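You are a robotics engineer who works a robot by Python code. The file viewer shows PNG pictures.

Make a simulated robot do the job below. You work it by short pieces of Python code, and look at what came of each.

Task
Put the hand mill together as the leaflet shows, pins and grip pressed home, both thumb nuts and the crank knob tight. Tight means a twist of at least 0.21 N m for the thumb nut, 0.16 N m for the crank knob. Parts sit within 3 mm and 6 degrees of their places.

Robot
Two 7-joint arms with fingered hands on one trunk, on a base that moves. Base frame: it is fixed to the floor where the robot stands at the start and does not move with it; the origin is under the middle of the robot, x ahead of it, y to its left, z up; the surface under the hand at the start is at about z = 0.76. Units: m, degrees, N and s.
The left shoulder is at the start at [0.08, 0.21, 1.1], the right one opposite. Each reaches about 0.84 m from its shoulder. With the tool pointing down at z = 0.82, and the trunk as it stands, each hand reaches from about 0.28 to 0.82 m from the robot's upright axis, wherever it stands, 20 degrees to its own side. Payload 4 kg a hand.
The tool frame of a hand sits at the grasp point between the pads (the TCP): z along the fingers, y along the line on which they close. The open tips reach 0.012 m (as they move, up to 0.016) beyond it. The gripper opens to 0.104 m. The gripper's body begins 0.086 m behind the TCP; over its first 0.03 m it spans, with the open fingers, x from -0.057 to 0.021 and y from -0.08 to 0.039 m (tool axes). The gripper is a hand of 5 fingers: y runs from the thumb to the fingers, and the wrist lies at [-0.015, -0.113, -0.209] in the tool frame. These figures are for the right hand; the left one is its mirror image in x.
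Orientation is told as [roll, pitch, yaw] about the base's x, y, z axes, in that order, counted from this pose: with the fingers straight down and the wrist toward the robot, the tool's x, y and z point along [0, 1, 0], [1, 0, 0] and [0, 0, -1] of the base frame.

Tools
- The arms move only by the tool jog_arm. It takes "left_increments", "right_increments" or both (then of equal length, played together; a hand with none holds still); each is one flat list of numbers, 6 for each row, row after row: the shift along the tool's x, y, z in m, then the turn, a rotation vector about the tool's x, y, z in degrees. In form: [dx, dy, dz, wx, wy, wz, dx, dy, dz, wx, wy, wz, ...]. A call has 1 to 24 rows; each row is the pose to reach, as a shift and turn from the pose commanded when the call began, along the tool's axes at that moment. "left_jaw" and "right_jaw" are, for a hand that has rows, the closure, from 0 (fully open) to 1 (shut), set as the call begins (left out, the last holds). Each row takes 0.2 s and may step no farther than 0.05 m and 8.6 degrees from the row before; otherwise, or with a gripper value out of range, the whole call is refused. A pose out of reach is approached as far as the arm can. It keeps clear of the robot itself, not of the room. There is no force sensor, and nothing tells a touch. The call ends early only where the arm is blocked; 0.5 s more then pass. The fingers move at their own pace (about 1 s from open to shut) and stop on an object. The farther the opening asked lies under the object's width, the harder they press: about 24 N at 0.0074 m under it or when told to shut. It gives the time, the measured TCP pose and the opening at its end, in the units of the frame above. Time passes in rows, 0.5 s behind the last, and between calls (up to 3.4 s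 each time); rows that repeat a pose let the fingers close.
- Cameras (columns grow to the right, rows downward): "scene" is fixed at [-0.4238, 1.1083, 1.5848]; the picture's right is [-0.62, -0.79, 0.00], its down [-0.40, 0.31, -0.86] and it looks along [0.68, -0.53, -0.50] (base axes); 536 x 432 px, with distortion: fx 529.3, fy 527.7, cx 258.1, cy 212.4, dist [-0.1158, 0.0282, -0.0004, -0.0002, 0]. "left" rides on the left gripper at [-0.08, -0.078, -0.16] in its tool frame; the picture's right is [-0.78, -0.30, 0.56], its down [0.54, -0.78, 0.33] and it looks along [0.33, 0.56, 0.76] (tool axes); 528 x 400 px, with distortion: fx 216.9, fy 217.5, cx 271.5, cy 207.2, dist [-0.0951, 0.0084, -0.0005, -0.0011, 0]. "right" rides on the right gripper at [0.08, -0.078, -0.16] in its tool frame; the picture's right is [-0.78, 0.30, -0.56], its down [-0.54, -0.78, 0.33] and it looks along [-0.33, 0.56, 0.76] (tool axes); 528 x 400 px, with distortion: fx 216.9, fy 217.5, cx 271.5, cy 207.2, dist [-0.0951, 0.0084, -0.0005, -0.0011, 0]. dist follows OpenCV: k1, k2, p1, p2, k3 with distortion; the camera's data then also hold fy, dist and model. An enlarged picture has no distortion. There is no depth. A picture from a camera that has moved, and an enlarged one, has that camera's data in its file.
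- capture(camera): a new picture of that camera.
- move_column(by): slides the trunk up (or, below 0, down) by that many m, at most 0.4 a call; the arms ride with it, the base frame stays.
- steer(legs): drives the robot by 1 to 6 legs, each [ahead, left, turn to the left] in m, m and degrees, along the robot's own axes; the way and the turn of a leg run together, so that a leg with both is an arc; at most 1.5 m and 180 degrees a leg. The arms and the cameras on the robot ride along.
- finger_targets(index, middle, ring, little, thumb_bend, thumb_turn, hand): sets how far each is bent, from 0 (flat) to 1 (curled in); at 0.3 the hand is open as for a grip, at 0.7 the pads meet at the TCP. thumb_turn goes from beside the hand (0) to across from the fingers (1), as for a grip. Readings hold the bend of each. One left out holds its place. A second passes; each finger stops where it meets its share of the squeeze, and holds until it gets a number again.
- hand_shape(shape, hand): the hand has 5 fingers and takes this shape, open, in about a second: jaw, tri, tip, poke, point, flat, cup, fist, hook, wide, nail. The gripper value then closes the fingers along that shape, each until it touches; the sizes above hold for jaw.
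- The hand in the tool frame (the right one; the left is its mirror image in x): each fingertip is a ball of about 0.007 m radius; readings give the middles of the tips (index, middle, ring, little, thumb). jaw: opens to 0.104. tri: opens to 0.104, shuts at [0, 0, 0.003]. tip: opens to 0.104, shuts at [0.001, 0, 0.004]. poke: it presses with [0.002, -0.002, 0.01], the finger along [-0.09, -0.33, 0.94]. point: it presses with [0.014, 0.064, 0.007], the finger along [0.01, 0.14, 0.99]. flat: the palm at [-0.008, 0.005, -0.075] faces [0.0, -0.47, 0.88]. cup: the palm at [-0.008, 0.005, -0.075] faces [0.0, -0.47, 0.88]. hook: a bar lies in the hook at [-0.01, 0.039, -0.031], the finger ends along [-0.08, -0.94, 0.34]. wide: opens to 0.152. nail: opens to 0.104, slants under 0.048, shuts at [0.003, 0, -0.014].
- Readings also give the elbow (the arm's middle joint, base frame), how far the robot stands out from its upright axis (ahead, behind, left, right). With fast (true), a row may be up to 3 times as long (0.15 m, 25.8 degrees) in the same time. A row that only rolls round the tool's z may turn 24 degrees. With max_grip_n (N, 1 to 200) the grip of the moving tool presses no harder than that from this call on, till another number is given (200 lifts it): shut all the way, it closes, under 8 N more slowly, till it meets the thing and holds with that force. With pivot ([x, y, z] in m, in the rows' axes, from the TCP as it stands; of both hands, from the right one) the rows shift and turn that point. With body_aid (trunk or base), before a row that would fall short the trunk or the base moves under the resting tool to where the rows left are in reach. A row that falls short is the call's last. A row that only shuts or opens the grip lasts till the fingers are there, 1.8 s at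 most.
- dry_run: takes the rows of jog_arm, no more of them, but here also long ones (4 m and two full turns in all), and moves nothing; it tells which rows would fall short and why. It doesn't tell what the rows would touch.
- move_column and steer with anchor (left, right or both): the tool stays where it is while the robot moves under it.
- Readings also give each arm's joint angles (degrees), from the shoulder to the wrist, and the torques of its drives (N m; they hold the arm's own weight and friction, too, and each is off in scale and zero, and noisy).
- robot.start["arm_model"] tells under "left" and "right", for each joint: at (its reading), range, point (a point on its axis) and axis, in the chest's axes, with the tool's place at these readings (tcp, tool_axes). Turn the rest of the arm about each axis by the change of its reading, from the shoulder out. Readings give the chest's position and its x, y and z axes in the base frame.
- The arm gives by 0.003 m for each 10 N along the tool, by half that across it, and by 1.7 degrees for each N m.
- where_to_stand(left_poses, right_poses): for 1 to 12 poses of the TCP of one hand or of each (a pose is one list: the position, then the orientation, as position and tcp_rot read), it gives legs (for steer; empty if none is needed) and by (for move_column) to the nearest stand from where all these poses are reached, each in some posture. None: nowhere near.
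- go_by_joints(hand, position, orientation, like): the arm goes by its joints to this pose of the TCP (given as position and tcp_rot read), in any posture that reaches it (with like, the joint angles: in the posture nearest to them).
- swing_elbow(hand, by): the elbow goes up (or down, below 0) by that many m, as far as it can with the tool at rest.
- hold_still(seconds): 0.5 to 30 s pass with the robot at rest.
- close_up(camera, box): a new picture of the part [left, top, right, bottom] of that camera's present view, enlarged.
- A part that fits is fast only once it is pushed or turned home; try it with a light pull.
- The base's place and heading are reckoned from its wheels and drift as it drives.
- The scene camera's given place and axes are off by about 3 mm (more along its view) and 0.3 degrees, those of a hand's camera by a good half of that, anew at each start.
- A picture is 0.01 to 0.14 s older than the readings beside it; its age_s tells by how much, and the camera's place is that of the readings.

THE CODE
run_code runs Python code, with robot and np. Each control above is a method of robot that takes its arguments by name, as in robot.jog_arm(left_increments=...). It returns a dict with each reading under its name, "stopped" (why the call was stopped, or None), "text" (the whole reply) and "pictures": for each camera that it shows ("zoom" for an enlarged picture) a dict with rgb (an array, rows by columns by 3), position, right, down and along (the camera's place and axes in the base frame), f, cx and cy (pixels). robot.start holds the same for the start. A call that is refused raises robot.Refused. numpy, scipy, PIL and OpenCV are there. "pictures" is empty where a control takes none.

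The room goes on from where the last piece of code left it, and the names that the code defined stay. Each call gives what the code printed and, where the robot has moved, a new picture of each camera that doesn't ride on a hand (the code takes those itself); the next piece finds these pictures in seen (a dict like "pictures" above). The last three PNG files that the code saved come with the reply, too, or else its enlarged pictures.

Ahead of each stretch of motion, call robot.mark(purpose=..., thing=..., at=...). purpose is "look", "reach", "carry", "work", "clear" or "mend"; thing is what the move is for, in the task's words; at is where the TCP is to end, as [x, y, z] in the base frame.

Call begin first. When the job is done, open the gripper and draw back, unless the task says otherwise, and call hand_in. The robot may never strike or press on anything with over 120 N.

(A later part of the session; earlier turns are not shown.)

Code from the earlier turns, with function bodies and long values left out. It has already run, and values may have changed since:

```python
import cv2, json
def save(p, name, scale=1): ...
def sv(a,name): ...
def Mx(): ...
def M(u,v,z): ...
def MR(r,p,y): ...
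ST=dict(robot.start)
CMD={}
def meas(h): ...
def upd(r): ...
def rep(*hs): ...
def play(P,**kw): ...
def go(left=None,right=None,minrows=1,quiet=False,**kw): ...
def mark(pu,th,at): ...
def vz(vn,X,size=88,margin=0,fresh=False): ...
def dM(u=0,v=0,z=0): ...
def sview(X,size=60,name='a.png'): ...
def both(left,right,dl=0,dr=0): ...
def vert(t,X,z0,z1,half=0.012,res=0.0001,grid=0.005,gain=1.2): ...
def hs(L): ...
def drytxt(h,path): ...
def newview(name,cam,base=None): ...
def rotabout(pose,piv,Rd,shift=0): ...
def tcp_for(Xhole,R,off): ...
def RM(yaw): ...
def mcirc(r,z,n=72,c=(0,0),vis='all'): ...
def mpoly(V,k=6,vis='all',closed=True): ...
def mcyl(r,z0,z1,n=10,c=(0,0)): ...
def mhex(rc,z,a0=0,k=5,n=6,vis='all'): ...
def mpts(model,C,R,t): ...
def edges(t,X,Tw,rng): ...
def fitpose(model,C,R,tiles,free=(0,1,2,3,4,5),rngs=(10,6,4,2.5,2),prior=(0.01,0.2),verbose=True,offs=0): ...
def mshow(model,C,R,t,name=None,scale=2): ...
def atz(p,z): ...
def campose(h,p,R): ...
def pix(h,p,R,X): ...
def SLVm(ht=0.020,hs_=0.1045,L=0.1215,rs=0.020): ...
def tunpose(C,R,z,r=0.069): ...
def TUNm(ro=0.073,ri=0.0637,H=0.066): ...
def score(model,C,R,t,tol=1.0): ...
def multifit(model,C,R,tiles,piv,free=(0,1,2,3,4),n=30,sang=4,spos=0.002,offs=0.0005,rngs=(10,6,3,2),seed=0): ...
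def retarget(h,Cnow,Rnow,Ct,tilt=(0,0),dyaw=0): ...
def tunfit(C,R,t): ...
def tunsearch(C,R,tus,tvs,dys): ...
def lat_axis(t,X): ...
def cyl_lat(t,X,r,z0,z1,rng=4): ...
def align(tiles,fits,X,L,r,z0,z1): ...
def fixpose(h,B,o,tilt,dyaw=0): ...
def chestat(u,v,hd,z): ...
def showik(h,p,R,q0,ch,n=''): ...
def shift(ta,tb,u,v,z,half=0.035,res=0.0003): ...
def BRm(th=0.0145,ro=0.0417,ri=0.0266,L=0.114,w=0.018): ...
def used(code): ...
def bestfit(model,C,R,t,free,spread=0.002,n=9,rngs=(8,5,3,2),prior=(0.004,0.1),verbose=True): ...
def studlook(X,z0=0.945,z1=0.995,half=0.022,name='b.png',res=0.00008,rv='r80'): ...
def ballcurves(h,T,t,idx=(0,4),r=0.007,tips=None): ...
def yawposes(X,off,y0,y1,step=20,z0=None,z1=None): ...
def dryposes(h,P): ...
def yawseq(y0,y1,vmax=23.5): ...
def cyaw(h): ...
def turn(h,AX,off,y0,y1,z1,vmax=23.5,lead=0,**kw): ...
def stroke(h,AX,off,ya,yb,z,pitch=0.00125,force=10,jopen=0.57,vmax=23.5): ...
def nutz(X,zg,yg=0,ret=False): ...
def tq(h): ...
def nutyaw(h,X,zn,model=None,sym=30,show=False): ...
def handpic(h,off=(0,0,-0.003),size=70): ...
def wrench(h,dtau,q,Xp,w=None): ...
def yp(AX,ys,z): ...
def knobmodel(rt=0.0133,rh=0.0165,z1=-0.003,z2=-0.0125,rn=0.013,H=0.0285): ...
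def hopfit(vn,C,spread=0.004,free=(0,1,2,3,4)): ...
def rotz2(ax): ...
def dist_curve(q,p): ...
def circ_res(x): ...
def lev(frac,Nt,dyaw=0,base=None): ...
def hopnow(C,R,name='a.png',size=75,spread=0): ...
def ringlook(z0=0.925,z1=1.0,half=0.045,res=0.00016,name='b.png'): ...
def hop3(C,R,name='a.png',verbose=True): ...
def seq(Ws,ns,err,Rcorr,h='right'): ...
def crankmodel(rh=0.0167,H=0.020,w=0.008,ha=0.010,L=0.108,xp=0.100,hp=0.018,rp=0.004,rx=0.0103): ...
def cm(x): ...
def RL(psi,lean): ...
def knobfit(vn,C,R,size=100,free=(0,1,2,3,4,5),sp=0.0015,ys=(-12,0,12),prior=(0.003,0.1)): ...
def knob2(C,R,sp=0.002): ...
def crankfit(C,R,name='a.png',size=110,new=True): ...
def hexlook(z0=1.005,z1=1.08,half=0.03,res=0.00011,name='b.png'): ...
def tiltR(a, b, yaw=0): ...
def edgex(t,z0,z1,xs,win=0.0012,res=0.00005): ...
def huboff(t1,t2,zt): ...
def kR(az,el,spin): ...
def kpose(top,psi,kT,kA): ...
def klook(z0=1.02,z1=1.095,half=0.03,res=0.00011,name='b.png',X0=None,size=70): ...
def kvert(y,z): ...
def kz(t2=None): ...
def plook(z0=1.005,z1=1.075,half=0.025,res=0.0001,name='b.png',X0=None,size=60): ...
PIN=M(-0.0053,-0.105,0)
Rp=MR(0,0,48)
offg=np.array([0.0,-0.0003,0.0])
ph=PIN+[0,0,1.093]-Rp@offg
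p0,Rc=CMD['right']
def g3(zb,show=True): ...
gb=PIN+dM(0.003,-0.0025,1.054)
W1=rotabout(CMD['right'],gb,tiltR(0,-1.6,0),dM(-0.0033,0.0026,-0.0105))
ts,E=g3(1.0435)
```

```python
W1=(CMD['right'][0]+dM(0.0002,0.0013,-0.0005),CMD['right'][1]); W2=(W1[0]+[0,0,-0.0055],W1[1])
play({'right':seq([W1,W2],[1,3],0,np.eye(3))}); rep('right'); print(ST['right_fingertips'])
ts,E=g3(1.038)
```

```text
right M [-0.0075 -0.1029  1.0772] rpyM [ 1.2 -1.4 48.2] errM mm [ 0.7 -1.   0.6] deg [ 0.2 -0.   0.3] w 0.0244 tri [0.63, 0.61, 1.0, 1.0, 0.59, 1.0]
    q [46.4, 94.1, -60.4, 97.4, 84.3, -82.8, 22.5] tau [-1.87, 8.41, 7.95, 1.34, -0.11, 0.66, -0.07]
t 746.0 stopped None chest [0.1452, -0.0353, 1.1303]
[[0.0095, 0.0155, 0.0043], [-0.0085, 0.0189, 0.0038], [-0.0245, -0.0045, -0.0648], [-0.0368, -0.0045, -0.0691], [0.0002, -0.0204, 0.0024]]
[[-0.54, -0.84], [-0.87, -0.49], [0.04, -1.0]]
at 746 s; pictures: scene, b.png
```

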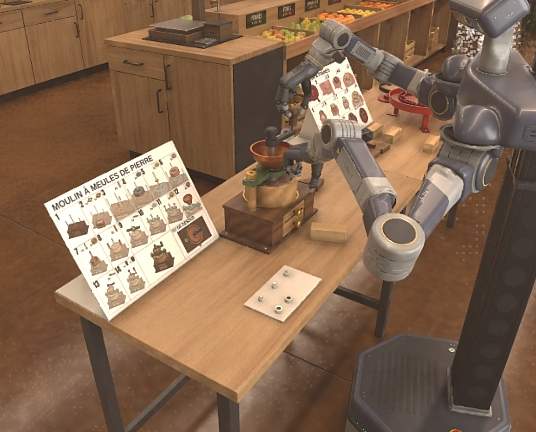

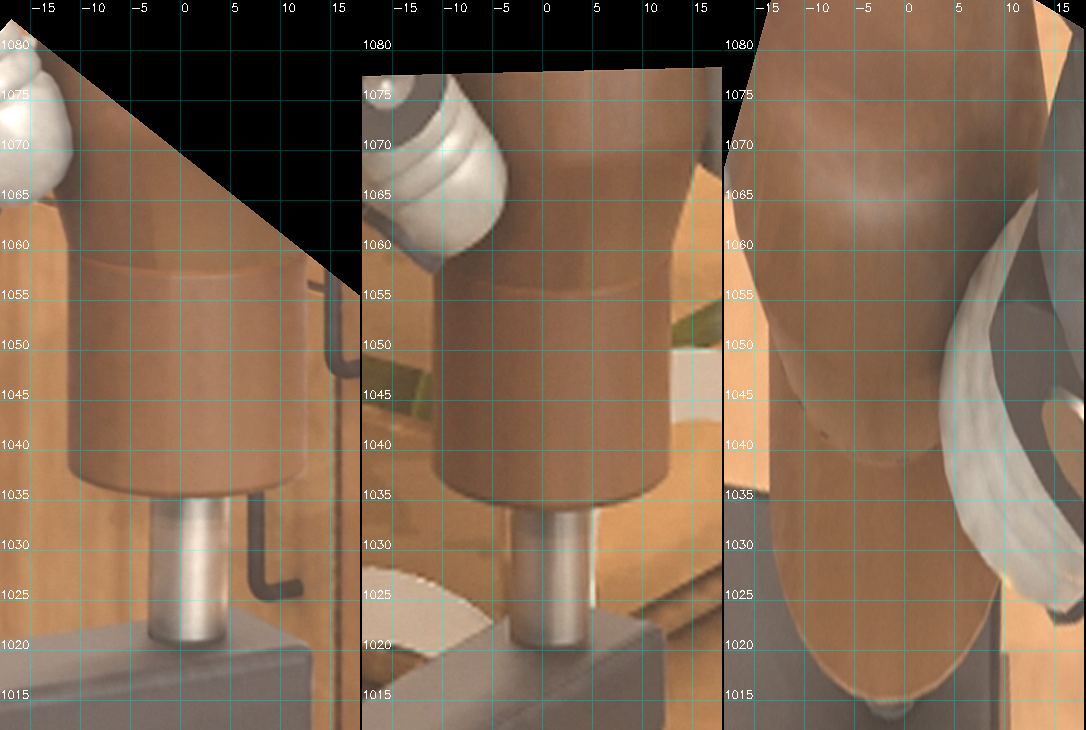

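```python
tau0=np.array(ST['right_joint torques'])
W2=(CMD['right'][0]+dM(0,-0.0002,-0.014),CMD['right'][1]); mark('work','grip',W2[0]-[0,0,0.003])
play({'right':seq([W2],[6],0,np.eye(3))}); rep('right'); print(ST['right_fingertips'])
wrench('right',np.array(ST['right_joint torques'])-tau0,ST['right_joint angles'],meas('right')[0])
t1,t2=plook(1.005,1.08,0.025,0.0001,X0=PIN,size=70)
```

```text
right M [-0.0084 -0.1035  1.0623] rpyM [ 1.2 -1.4 48.2] errM mm [-0.2 -1.3 -0.3] deg [ 0.2 -0.   0.3] w 0.0243 tri [0.64, 0.61, 1.0, 1.0, 0.59, 1.0]
    q [47.0, 92.1, -61.7, 98.9, 82.6, -81.8, 22.7] tau [-1.25, 8.41, 7.67, 1.38, -0.14, 0.68, -0.13]
t 747.5 stopped None chest [0.1451, -0.0353, 1.1303]
[[0.0095, 0.0155, 0.0043], [-0.0085, 0.0189, 0.0038], [-0.0245, -0.0045, -0.0648], [-0.0368, -0.0045, -0.0691], [0.0001, -0.0205, 0.002]]
F [-0.2 -1.6 -1.4] T [ 0.45 -0.19  0.12] sd [1.26 2.16 1.6  0.57 0.28 0.17] res [-0.18 -0.34  0.14 -0.   -0.01 -0.01 -0.  ]
e [array([-0.54, -0.84]), array([-0.87, -0.49])]
at 747 s; pictures: scene, b.png
```

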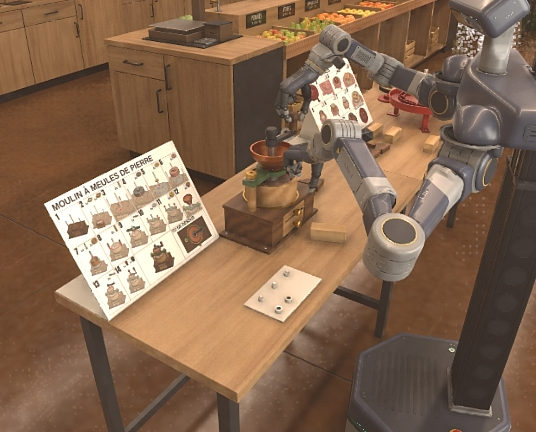

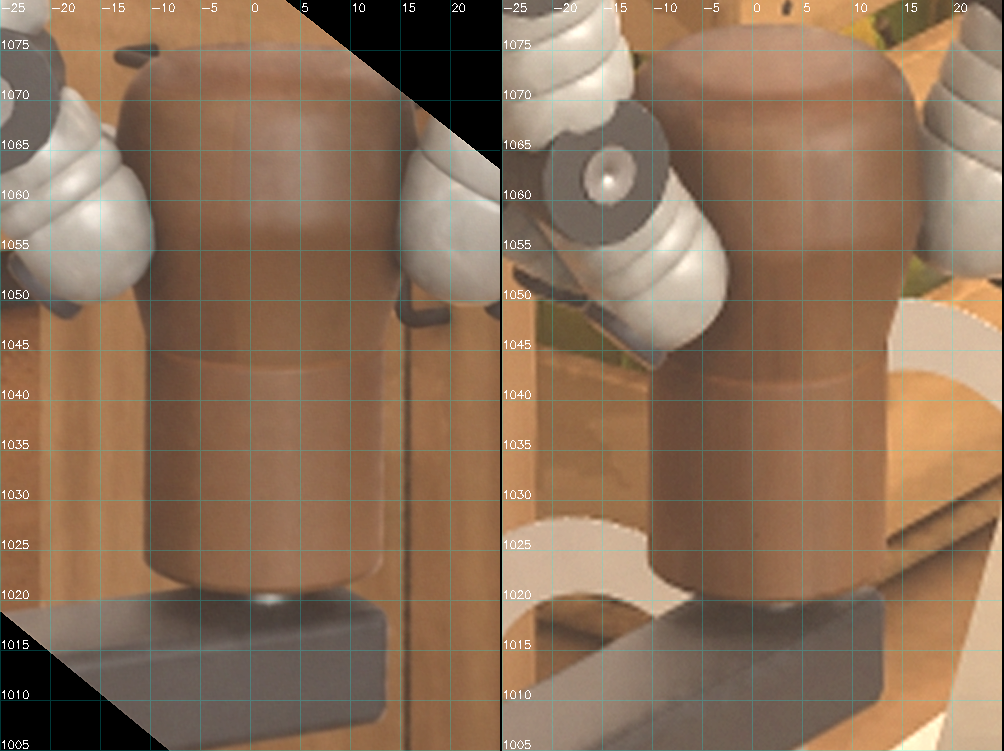

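```python
W2=(CMD['right'][0]+dM(0,0,-0.009),CMD['right'][1])
play({'right':[CMD['right']]+seq([W2],[4],0,np.eye(3))},right_jaw=1.0,max_grip_n=200); rep('right'); print(ST['right_fingertips'])
wrench('right',np.array(ST['right_joint torques'])-tau0,ST['right_joint angles'],meas('right')[0])
t1,t2=plook(1.0,1.075,0.025,0.0001,X0=PIN,size=70)
```

```text
right M [-0.0082 -0.1034  1.0556] rpyM [ 1.2 -1.5 48.2] errM mm [ 0.  -1.3  2. ] deg [ 0.3 -0.1  0.3] w 0.0202 tri [0.64, 0.62, 1.0, 1.0, 0.6, 1.0]
    q [47.1, 91.2, -62.3, 99.3, 81.8, -81.2, 22.6] tau [-3.04, 6.83, 4.55, 1.39, 0.03, 0.45, -0.05]
t 748.9 stopped None chest [0.1462, -0.0366, 1.1326]
[[0.0087, 0.0141, 0.0034], [-0.0116, 0.0183, 0.0032], [-0.0245, -0.0045, -0.0648], [-0.0368, -0.0045, -0.0691], [0.0013, -0.0189, 0.0015]]
F [ 2.5  5.4 -9. ] T [-0.35  0.12 -0.09] sd [1.27 2.16 1.6  0.57 0.29 0.17] res [-0.28 -0.54  0.23 -0.   -0.01 -0.01 -0.  ]
e [array([-0.53, -0.85]), array([-0.87, -0.49])]
at 749 s; pictures: scene, b.png
```

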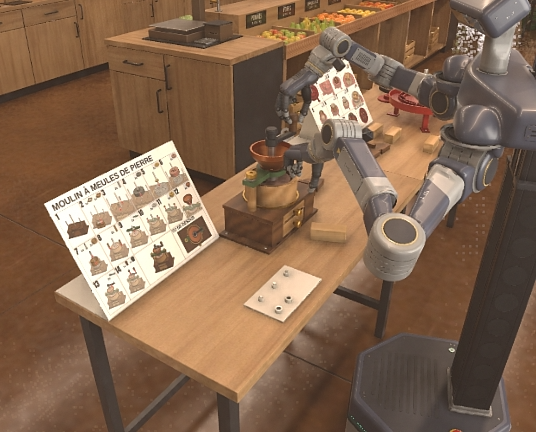

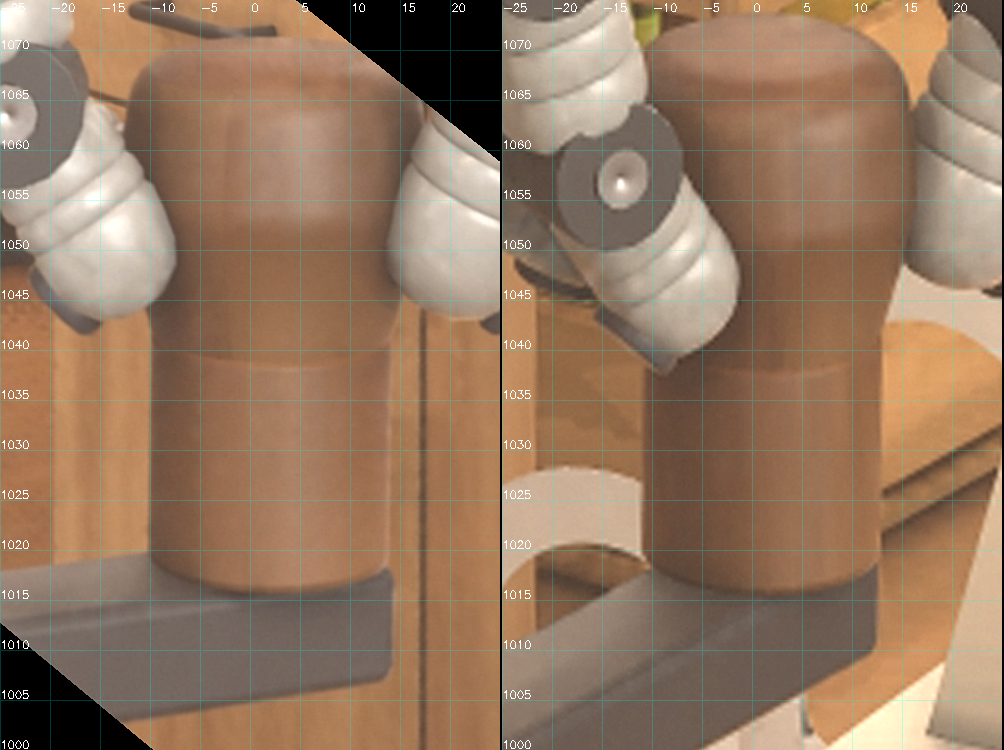

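```python
W2=(CMD['right'][0]+dM(0,0,-0.008),CMD['right'][1])
play({'right':seq([W2],[4],0,np.eye(3))}); rep('right'); print(ST['right_fingertips'])
wrench('right',np.array(ST['right_joint torques'])-tau0,ST['right_joint angles'],meas('right')[0])
t1,t2=plook(1.0,1.075,0.025,0.0001,X0=PIN,size=70)
```

```text
right M [-0.0091 -0.0995  1.0452] rpyM [ 1.1 -1.4 48.6] errM mm [-0.9  2.7 -0.4] deg [ 0.2 -0.1  0.6] w 0.014 tri [0.72, 0.63, 1.0, 1.0, 0.65, 1.0]
    q [47.2, 89.8, -63.4, 100.3, 80.5, -80.1, 22.9] tau [1.28, 8.76, 7.9, 0.4, -0.72, -0.3, -0.27]
t 750.2 stopped None chest [0.1447, -0.0347, 1.1306]
[[0.0073, 0.0044, 0.0004], [-0.0095, 0.0174, 0.0044], [-0.0245, -0.0045, -0.0648], [-0.0368, -0.0045, -0.0691], [0.0031, -0.0061, -0.0007]]
F [ 0.7 -8.2  0.2] T [ 0.61 -0.02  0.23] sd [1.27 2.18 1.59 0.57 0.28 0.17] res [-0.1  -0.2   0.08 -0.   -0.   -0.   -0.  ]
e [array([-0.54, -0.84]), array([-0.87, -0.49])]
at 750 s; pictures: scene, b.png
```

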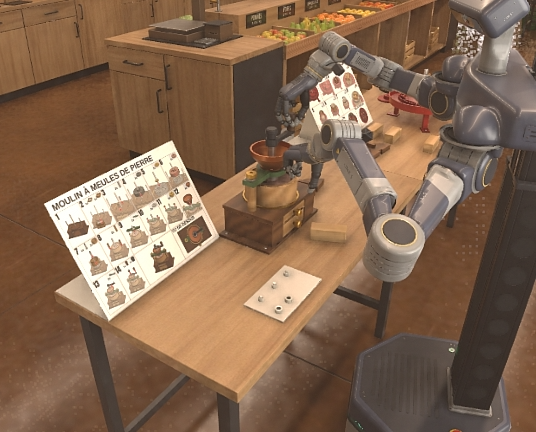

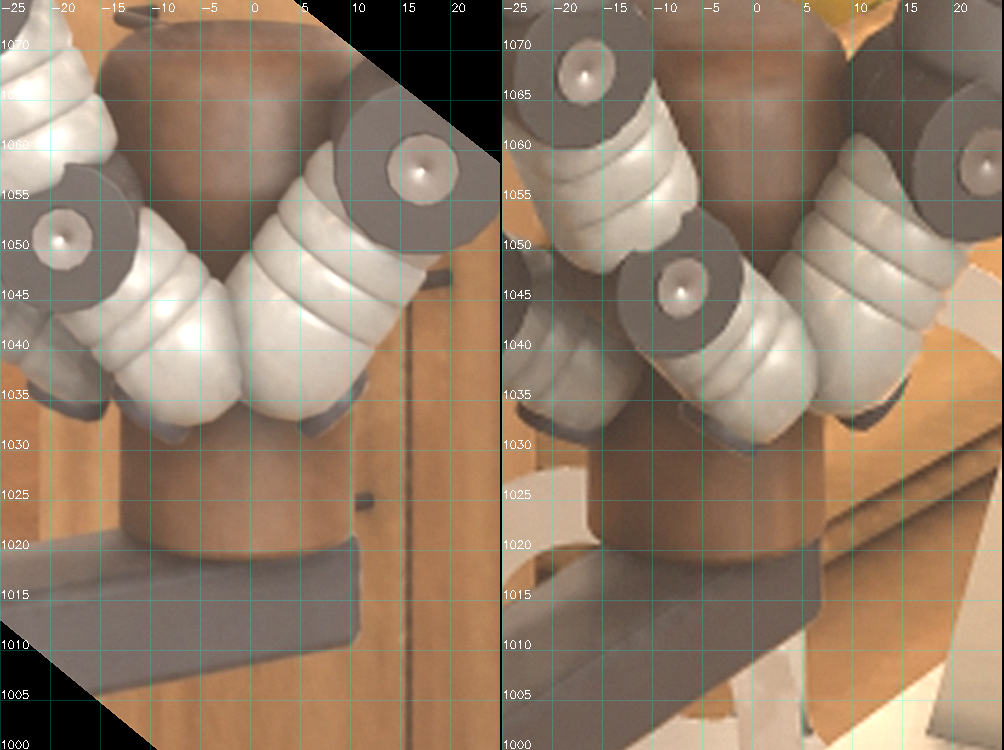

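```python
PIN=M(0.0005,-0.105,0); Rp=MR(0,0,48)
thumb=np.array([0,-0.0505,0.002]); ptop=tcp_for(PIN+[0,0,1.0715+0.007+0.006],Rp,thumb)
mark('mend','grip',ptop)
r=robot.jog_arm(right_increments=[0.0]*6,right_jaw=0.2); upd(r); print(ST['right_fingertips'])
p0,Rc=CMD['right']; path=[(p0+dM(0.004,0,0.045),Rp,0.02,0.012),(ptop,Rp,0.02)]
print(drytxt('right',path+[(ptop-[0,0,0.025],Rp)]))
t1,t2=plook(1.0,1.08,0.025,0.0001,X0=PIN,size=70)
```

```text
[[0.0089, 0.0499, 0.0038], [-0.0076, 0.0491, 0.0037], [-0.0247, -0.0073, -0.0549], [-0.0361, -0.0076, -0.0615], [-0.0006, -0.0507, 0.0028]]
every row is in reach
e [array([-0.53, -0.85]), array([-0.87, -0.49])]
at 751 s; pictures: scene, b.png
```

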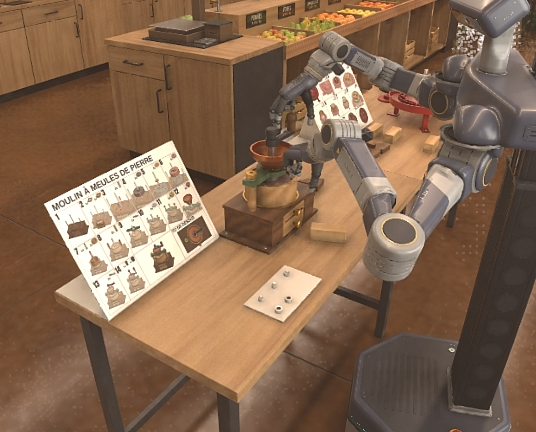

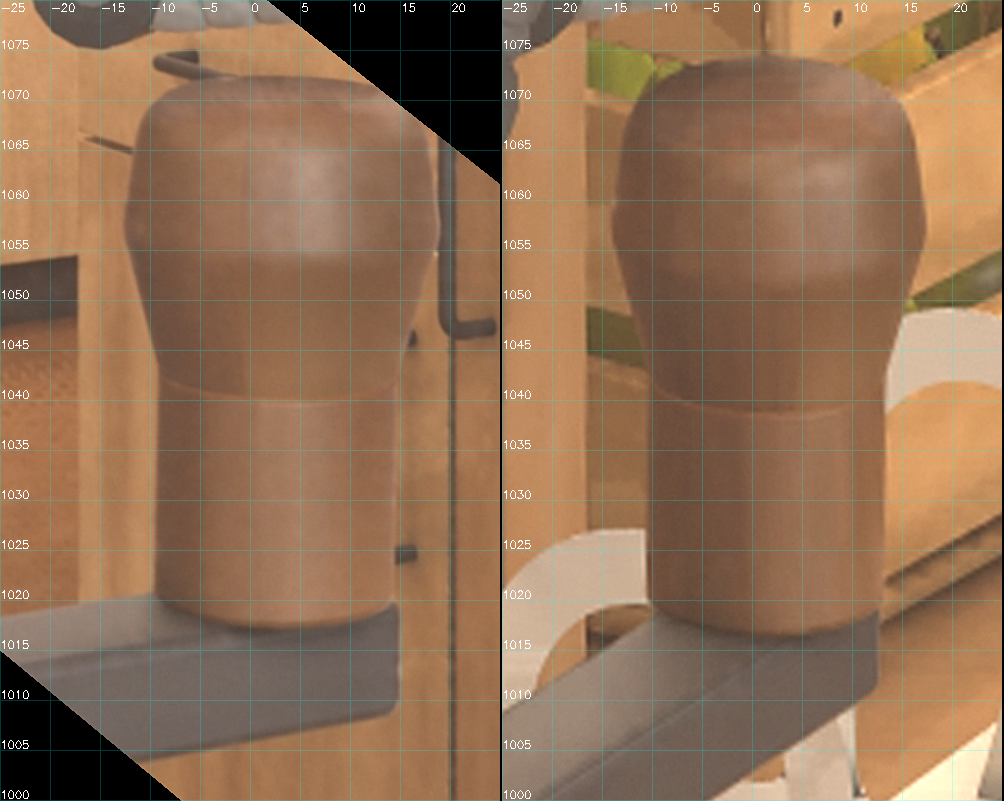

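```python
PIN=M(-0.0003,-0.106,0); ptop=tcp_for(PIN+[0,0,1.0705+0.007+0.006],Rp,thumb)
mark('work','grip',ptop-[0,0,0.018])
go(right=[(p0+dM(0.004,0,0.047),Rp,0.025,0.012),(ptop,Rp,0.025)]); tau0=np.array(ST['right_joint torques'])
t1,t2=plook(1.04,1.11,0.025,0.0001,X0=PIN,size=70)
```

```text
right M [ 0.0338 -0.068   1.0869] rpyM [ 0.4 -0.1 48.3] errM mm [0.3 0.5 1.4] deg [0.3 0.2 0.4] w 0.0828 tri [0.38, 0.38, 0.95, 0.96, 0.39, 0.98]
    q [37.4, 97.2, -63.2, 83.8, 83.1, -81.8, 18.0] tau [-0.75, 9.44, 8.15, 1.48, -0.1, 0.67, -0.05]
t 752.8 stopped None chest [0.1462, -0.0343, 1.1316]
e [array([-0.53, -0.85]), array([-0.87, -0.49])]
at 753 s; pictures: scene, b.png
```

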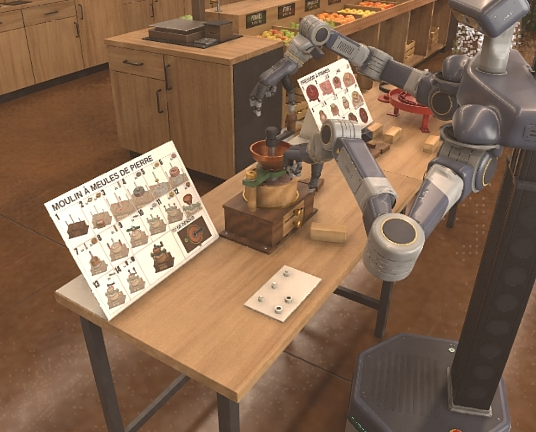

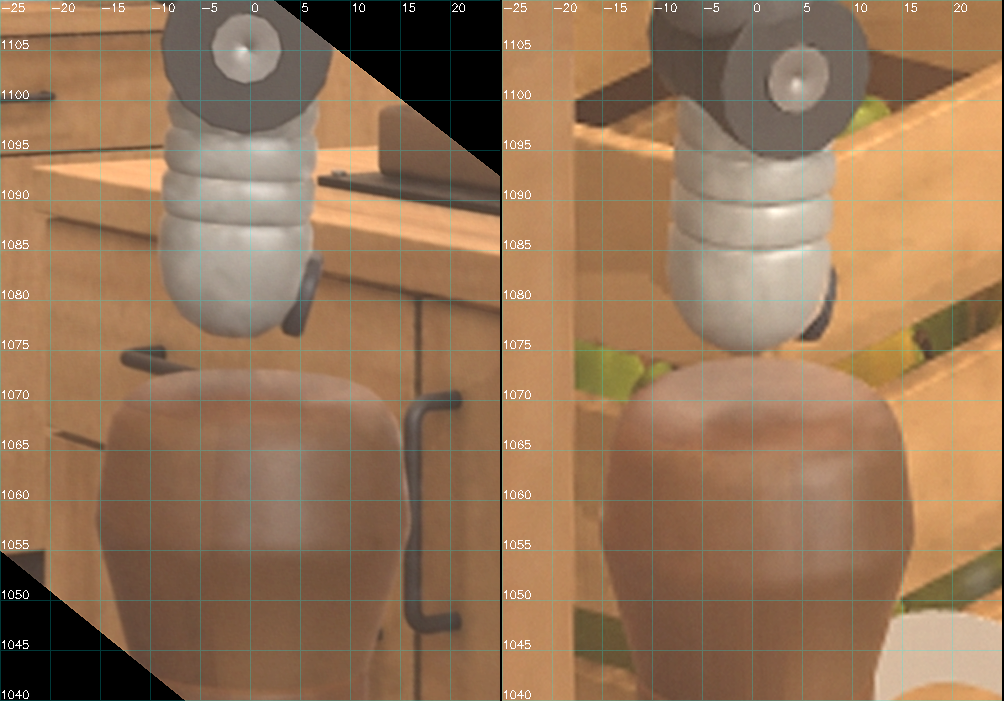

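```python
W1=(CMD['right'][0]+dM(0.0003,-0.002,-0.004),Rp); W2=(W1[0]+[0,0,-0.014],Rp)
play({'right':seq([W1,W2],[1,5],0,np.eye(3))}); rep('right'); print(ST['right_fingertips'])
wrench('right',np.array(ST['right_joint torques'])-tau0,ST['right_joint angles'],meas('right')[0]+Rp@thumb)
t1,t2=plook(1.0,1.09,0.025,0.00011,X0=PIN,size=75)
```

```text
right M [ 0.0322 -0.0681  1.0775] rpyM [ 0.6  0.8 48.2] errM mm [-1.6  2.4 10. ] deg [-0.2  1.   0.2] w 0.0874 tri [0.38, 0.38, 0.95, 0.96, 0.35, 0.98]
    q [37.3, 96.1, -63.9, 83.8, 82.7, -81.9, 17.9] tau [-0.85, 5.32, -0.42, 1.82, 0.04, -1.07, -0.51]
t 754.5 stopped None chest [0.1427, -0.0361, 1.1325]
[[0.0089, 0.0499, 0.0038], [-0.0076, 0.0491, 0.0037], [-0.0247, -0.0073, -0.0549], [-0.0372, -0.0078, -0.0609], [-0.0001, -0.052, 0.0032]]
F [  3.1   4.1 -19.8] T [-1.37  0.77  0.22] sd [1.33 2.21 1.51 0.54 0.3  0.11] res [-1.08 -2.19  1.16 -0.   -0.05 -0.04 -0.  ]
e [array([-0.53, -0.85]), array([-0.87, -0.49])]
at 754 s; pictures: scene, b.png
```

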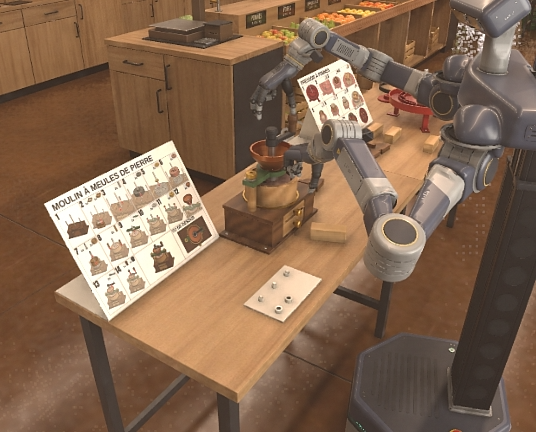

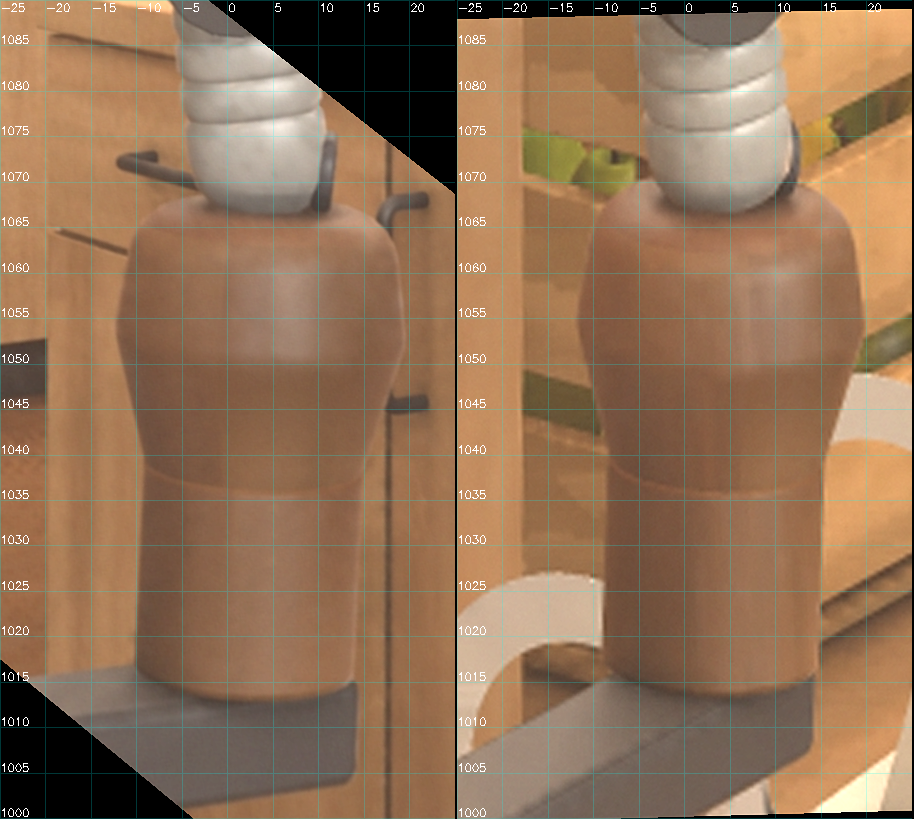

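```python
p0,Rc=CMD['right']
RP=[(p0+[0,0,0.045],Rp,0.015,0.015),(M(-0.06,-0.13,1.13),MR(0,-4,42)),(M(-0.13,-0.19,1.04),MR(0,-12,35))]
LP=[(M(-0.16,0.19,0.99),MR(0,-12,-25))]
print(drytxt('right',RP)); print(drytxt('left',LP))
mark('clear','grip',RP[-1][0])
Pb=both(LP,RP,dl=4); n=5
play({h:Pb[h][:n] for h in Pb}); play({h:Pb[h][n:] for h in Pb},left_jaw=0.0,right_jaw=0.0); rep()
ts=sview(M(0,0,0.93),130,'a.png')
newview('rh','right'); newview('lh','left')
sv(hs([vz('lh',M(0,0,0.94),250,fresh=True)['rgb'],vz('rh',M(0,0,0.94),250,fresh=True)['rgb']]),'b.png')
```

```text
every row is in reach
every row is in reach
left M [-0.1603  0.1886  0.9878] rpyM [ -0.1 -11.8 -25.2] errM mm [-0.3 -1.4 -2.2] deg [-0.   0.2 -0.2] w 0.0964 tri [0.3, 0.3, 0.95, 0.96, 0.35, 0.97]
    q [72.1, 76.6, -71.9, 113.2, 89.5, -63.0, -6.5] tau [0.92, 9.67, 3.83, 0.99, 0.27, 0.68, -0.28]
right M [-0.132  -0.1875  1.0392] rpyM [  0.4 -11.8  35. ] errM mm [-2.   2.5 -0.8] deg [0.2 0.4 0. ] w 0.0958 tri [0.31, 0.3, 0.95, 0.96, 0.35, 0.97]
    q [72.2, 82.3, -52.3, 140.2, 77.1, -87.4, 46.7] tau [-1.94, 5.78, 5.13, -0.15, -0.49, 0.51, -0.12]
t 758.8 stopped None chest [0.1452, -0.0367, 1.1331]
at 762 s; pictures: scene, a.png, b.png
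```

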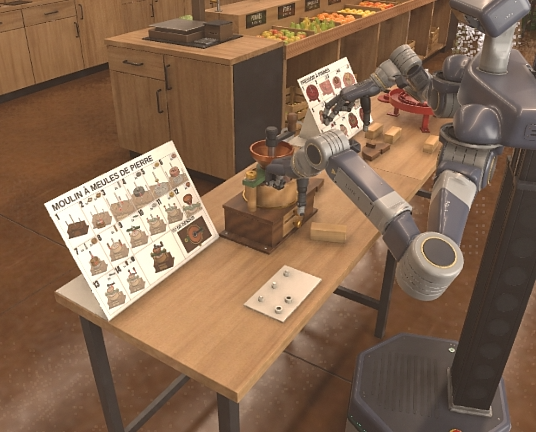

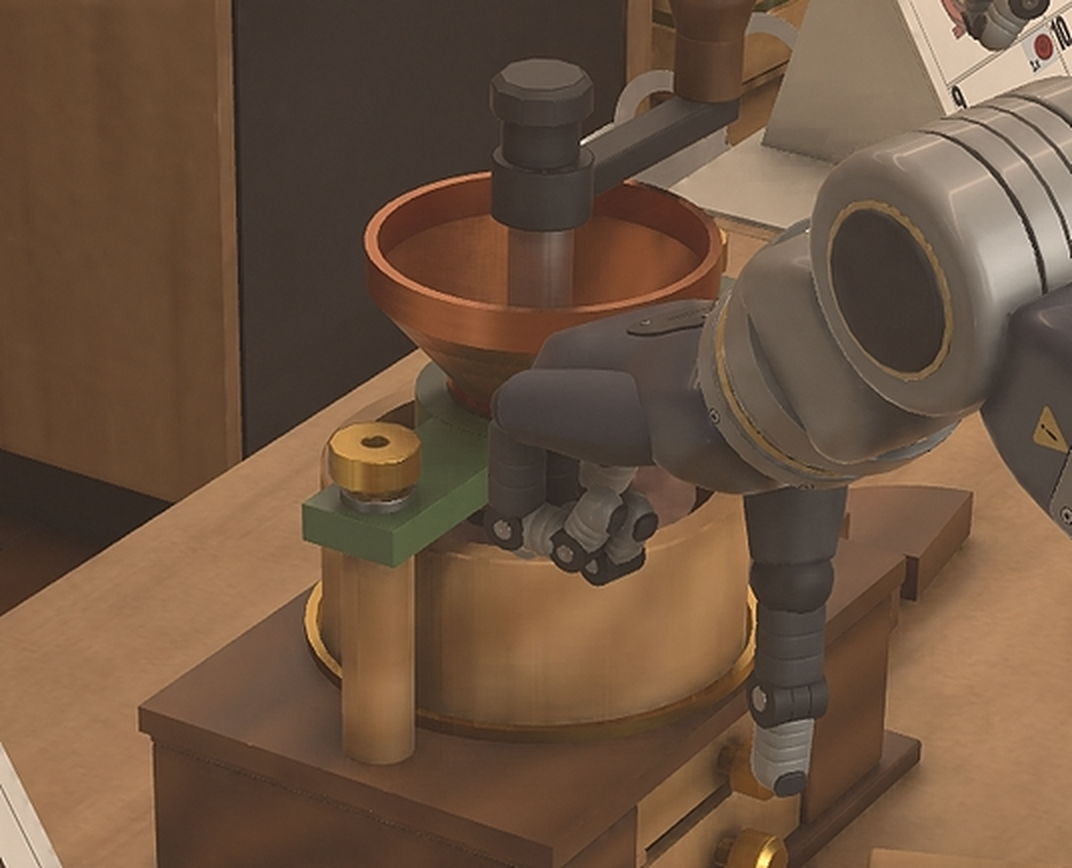

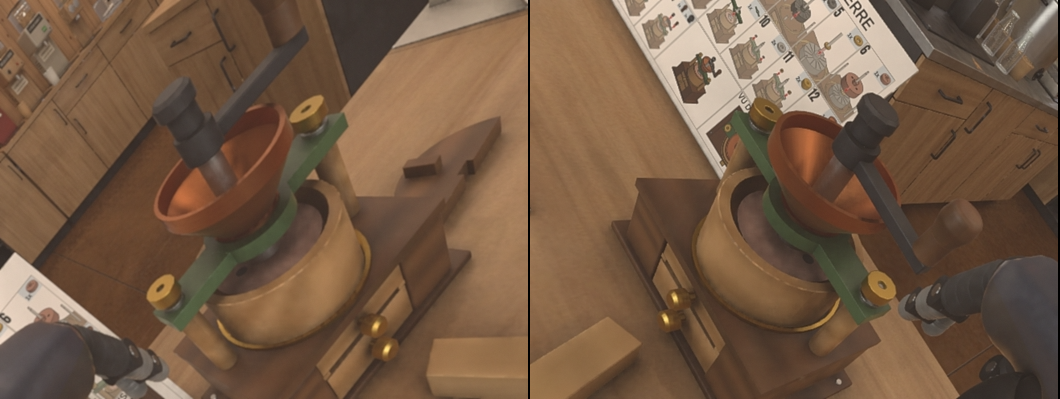

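```python
ta=sview(M(0,0,1.025),45,None); tb=sview(M(0,-0.105,1.04),40,None)
sv(hs([vert(ta,M(0,0,0),0.99,1.08,0.03,0.00013,0.005,1.6),vert(tb,M(0,-0.105,0),0.99,1.08,0.03,0.00013,0.005,1.6)]),'a.png')
s0=robot.start['pictures']['scene']['rgb']; s1=robot.capture(camera='scene')['pictures']['scene']['rgb']
big=lambda a: cv2.resize(np.ascontiguousarray(a[50:350,170:450]),None,fx=2,fy=2,interpolation=cv2.INTER_CUBIC)
sv(hs([big(s0),big(s1)]),'b.png')
sv(hs([vz('lh',M(-0.08,0,0.81),130,fresh=True)['rgb'],vz('rh',M(-0.08,0,0.81),130,fresh=True)['rgb']]),'c.png')
```

```text
at 767 s; pictures: a.png, b.png, c.png
```

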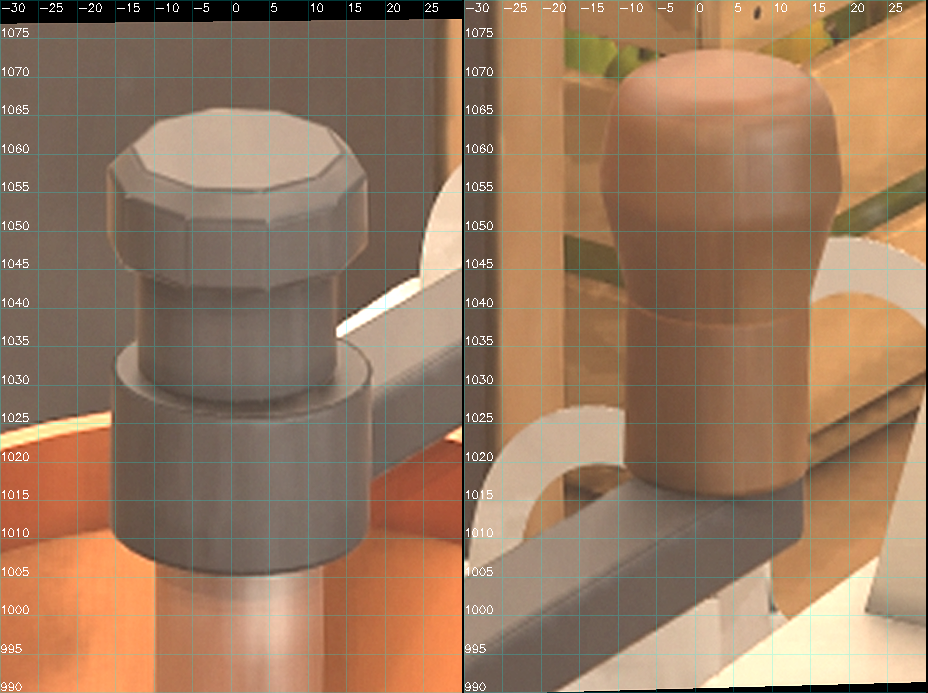

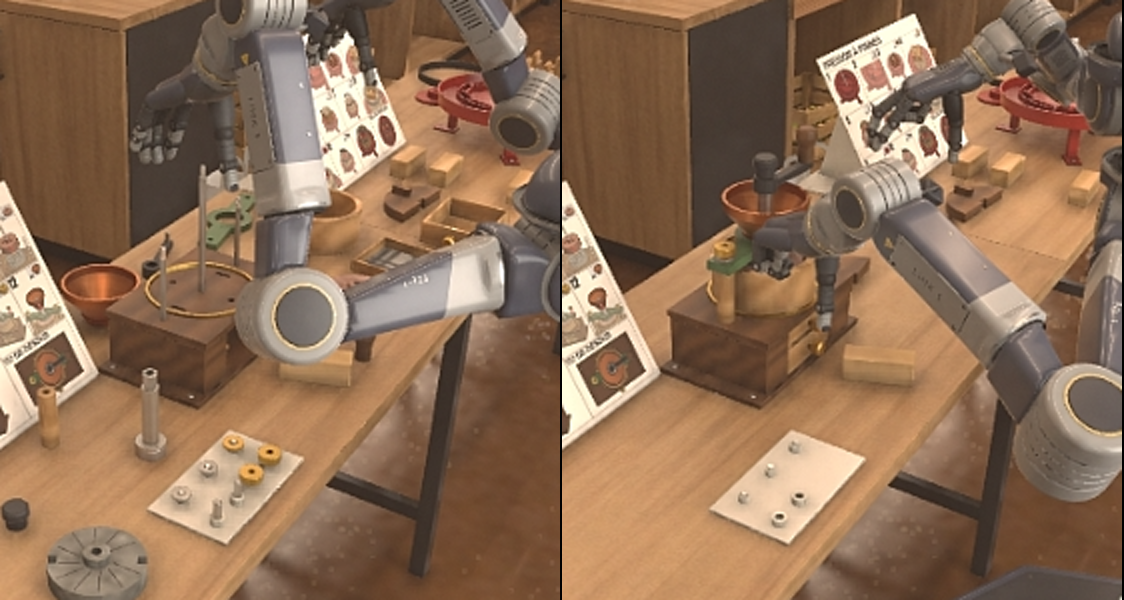

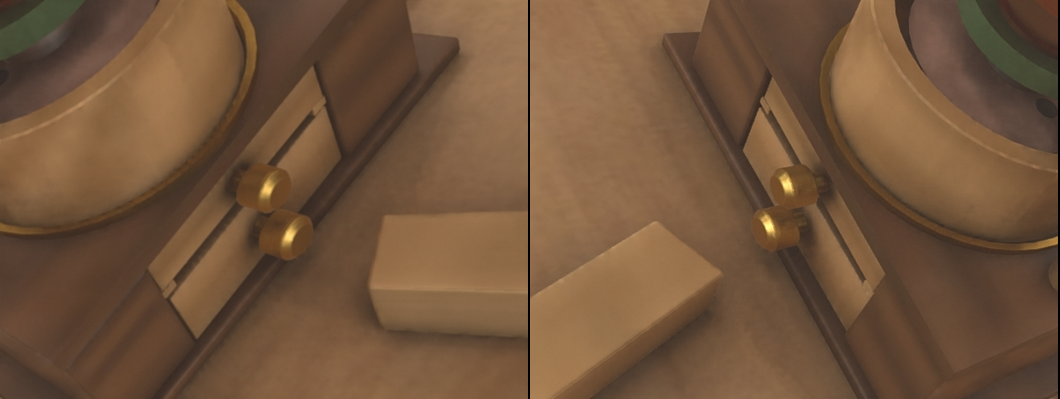

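Request:
hand_in()

```text
Handed in.
```

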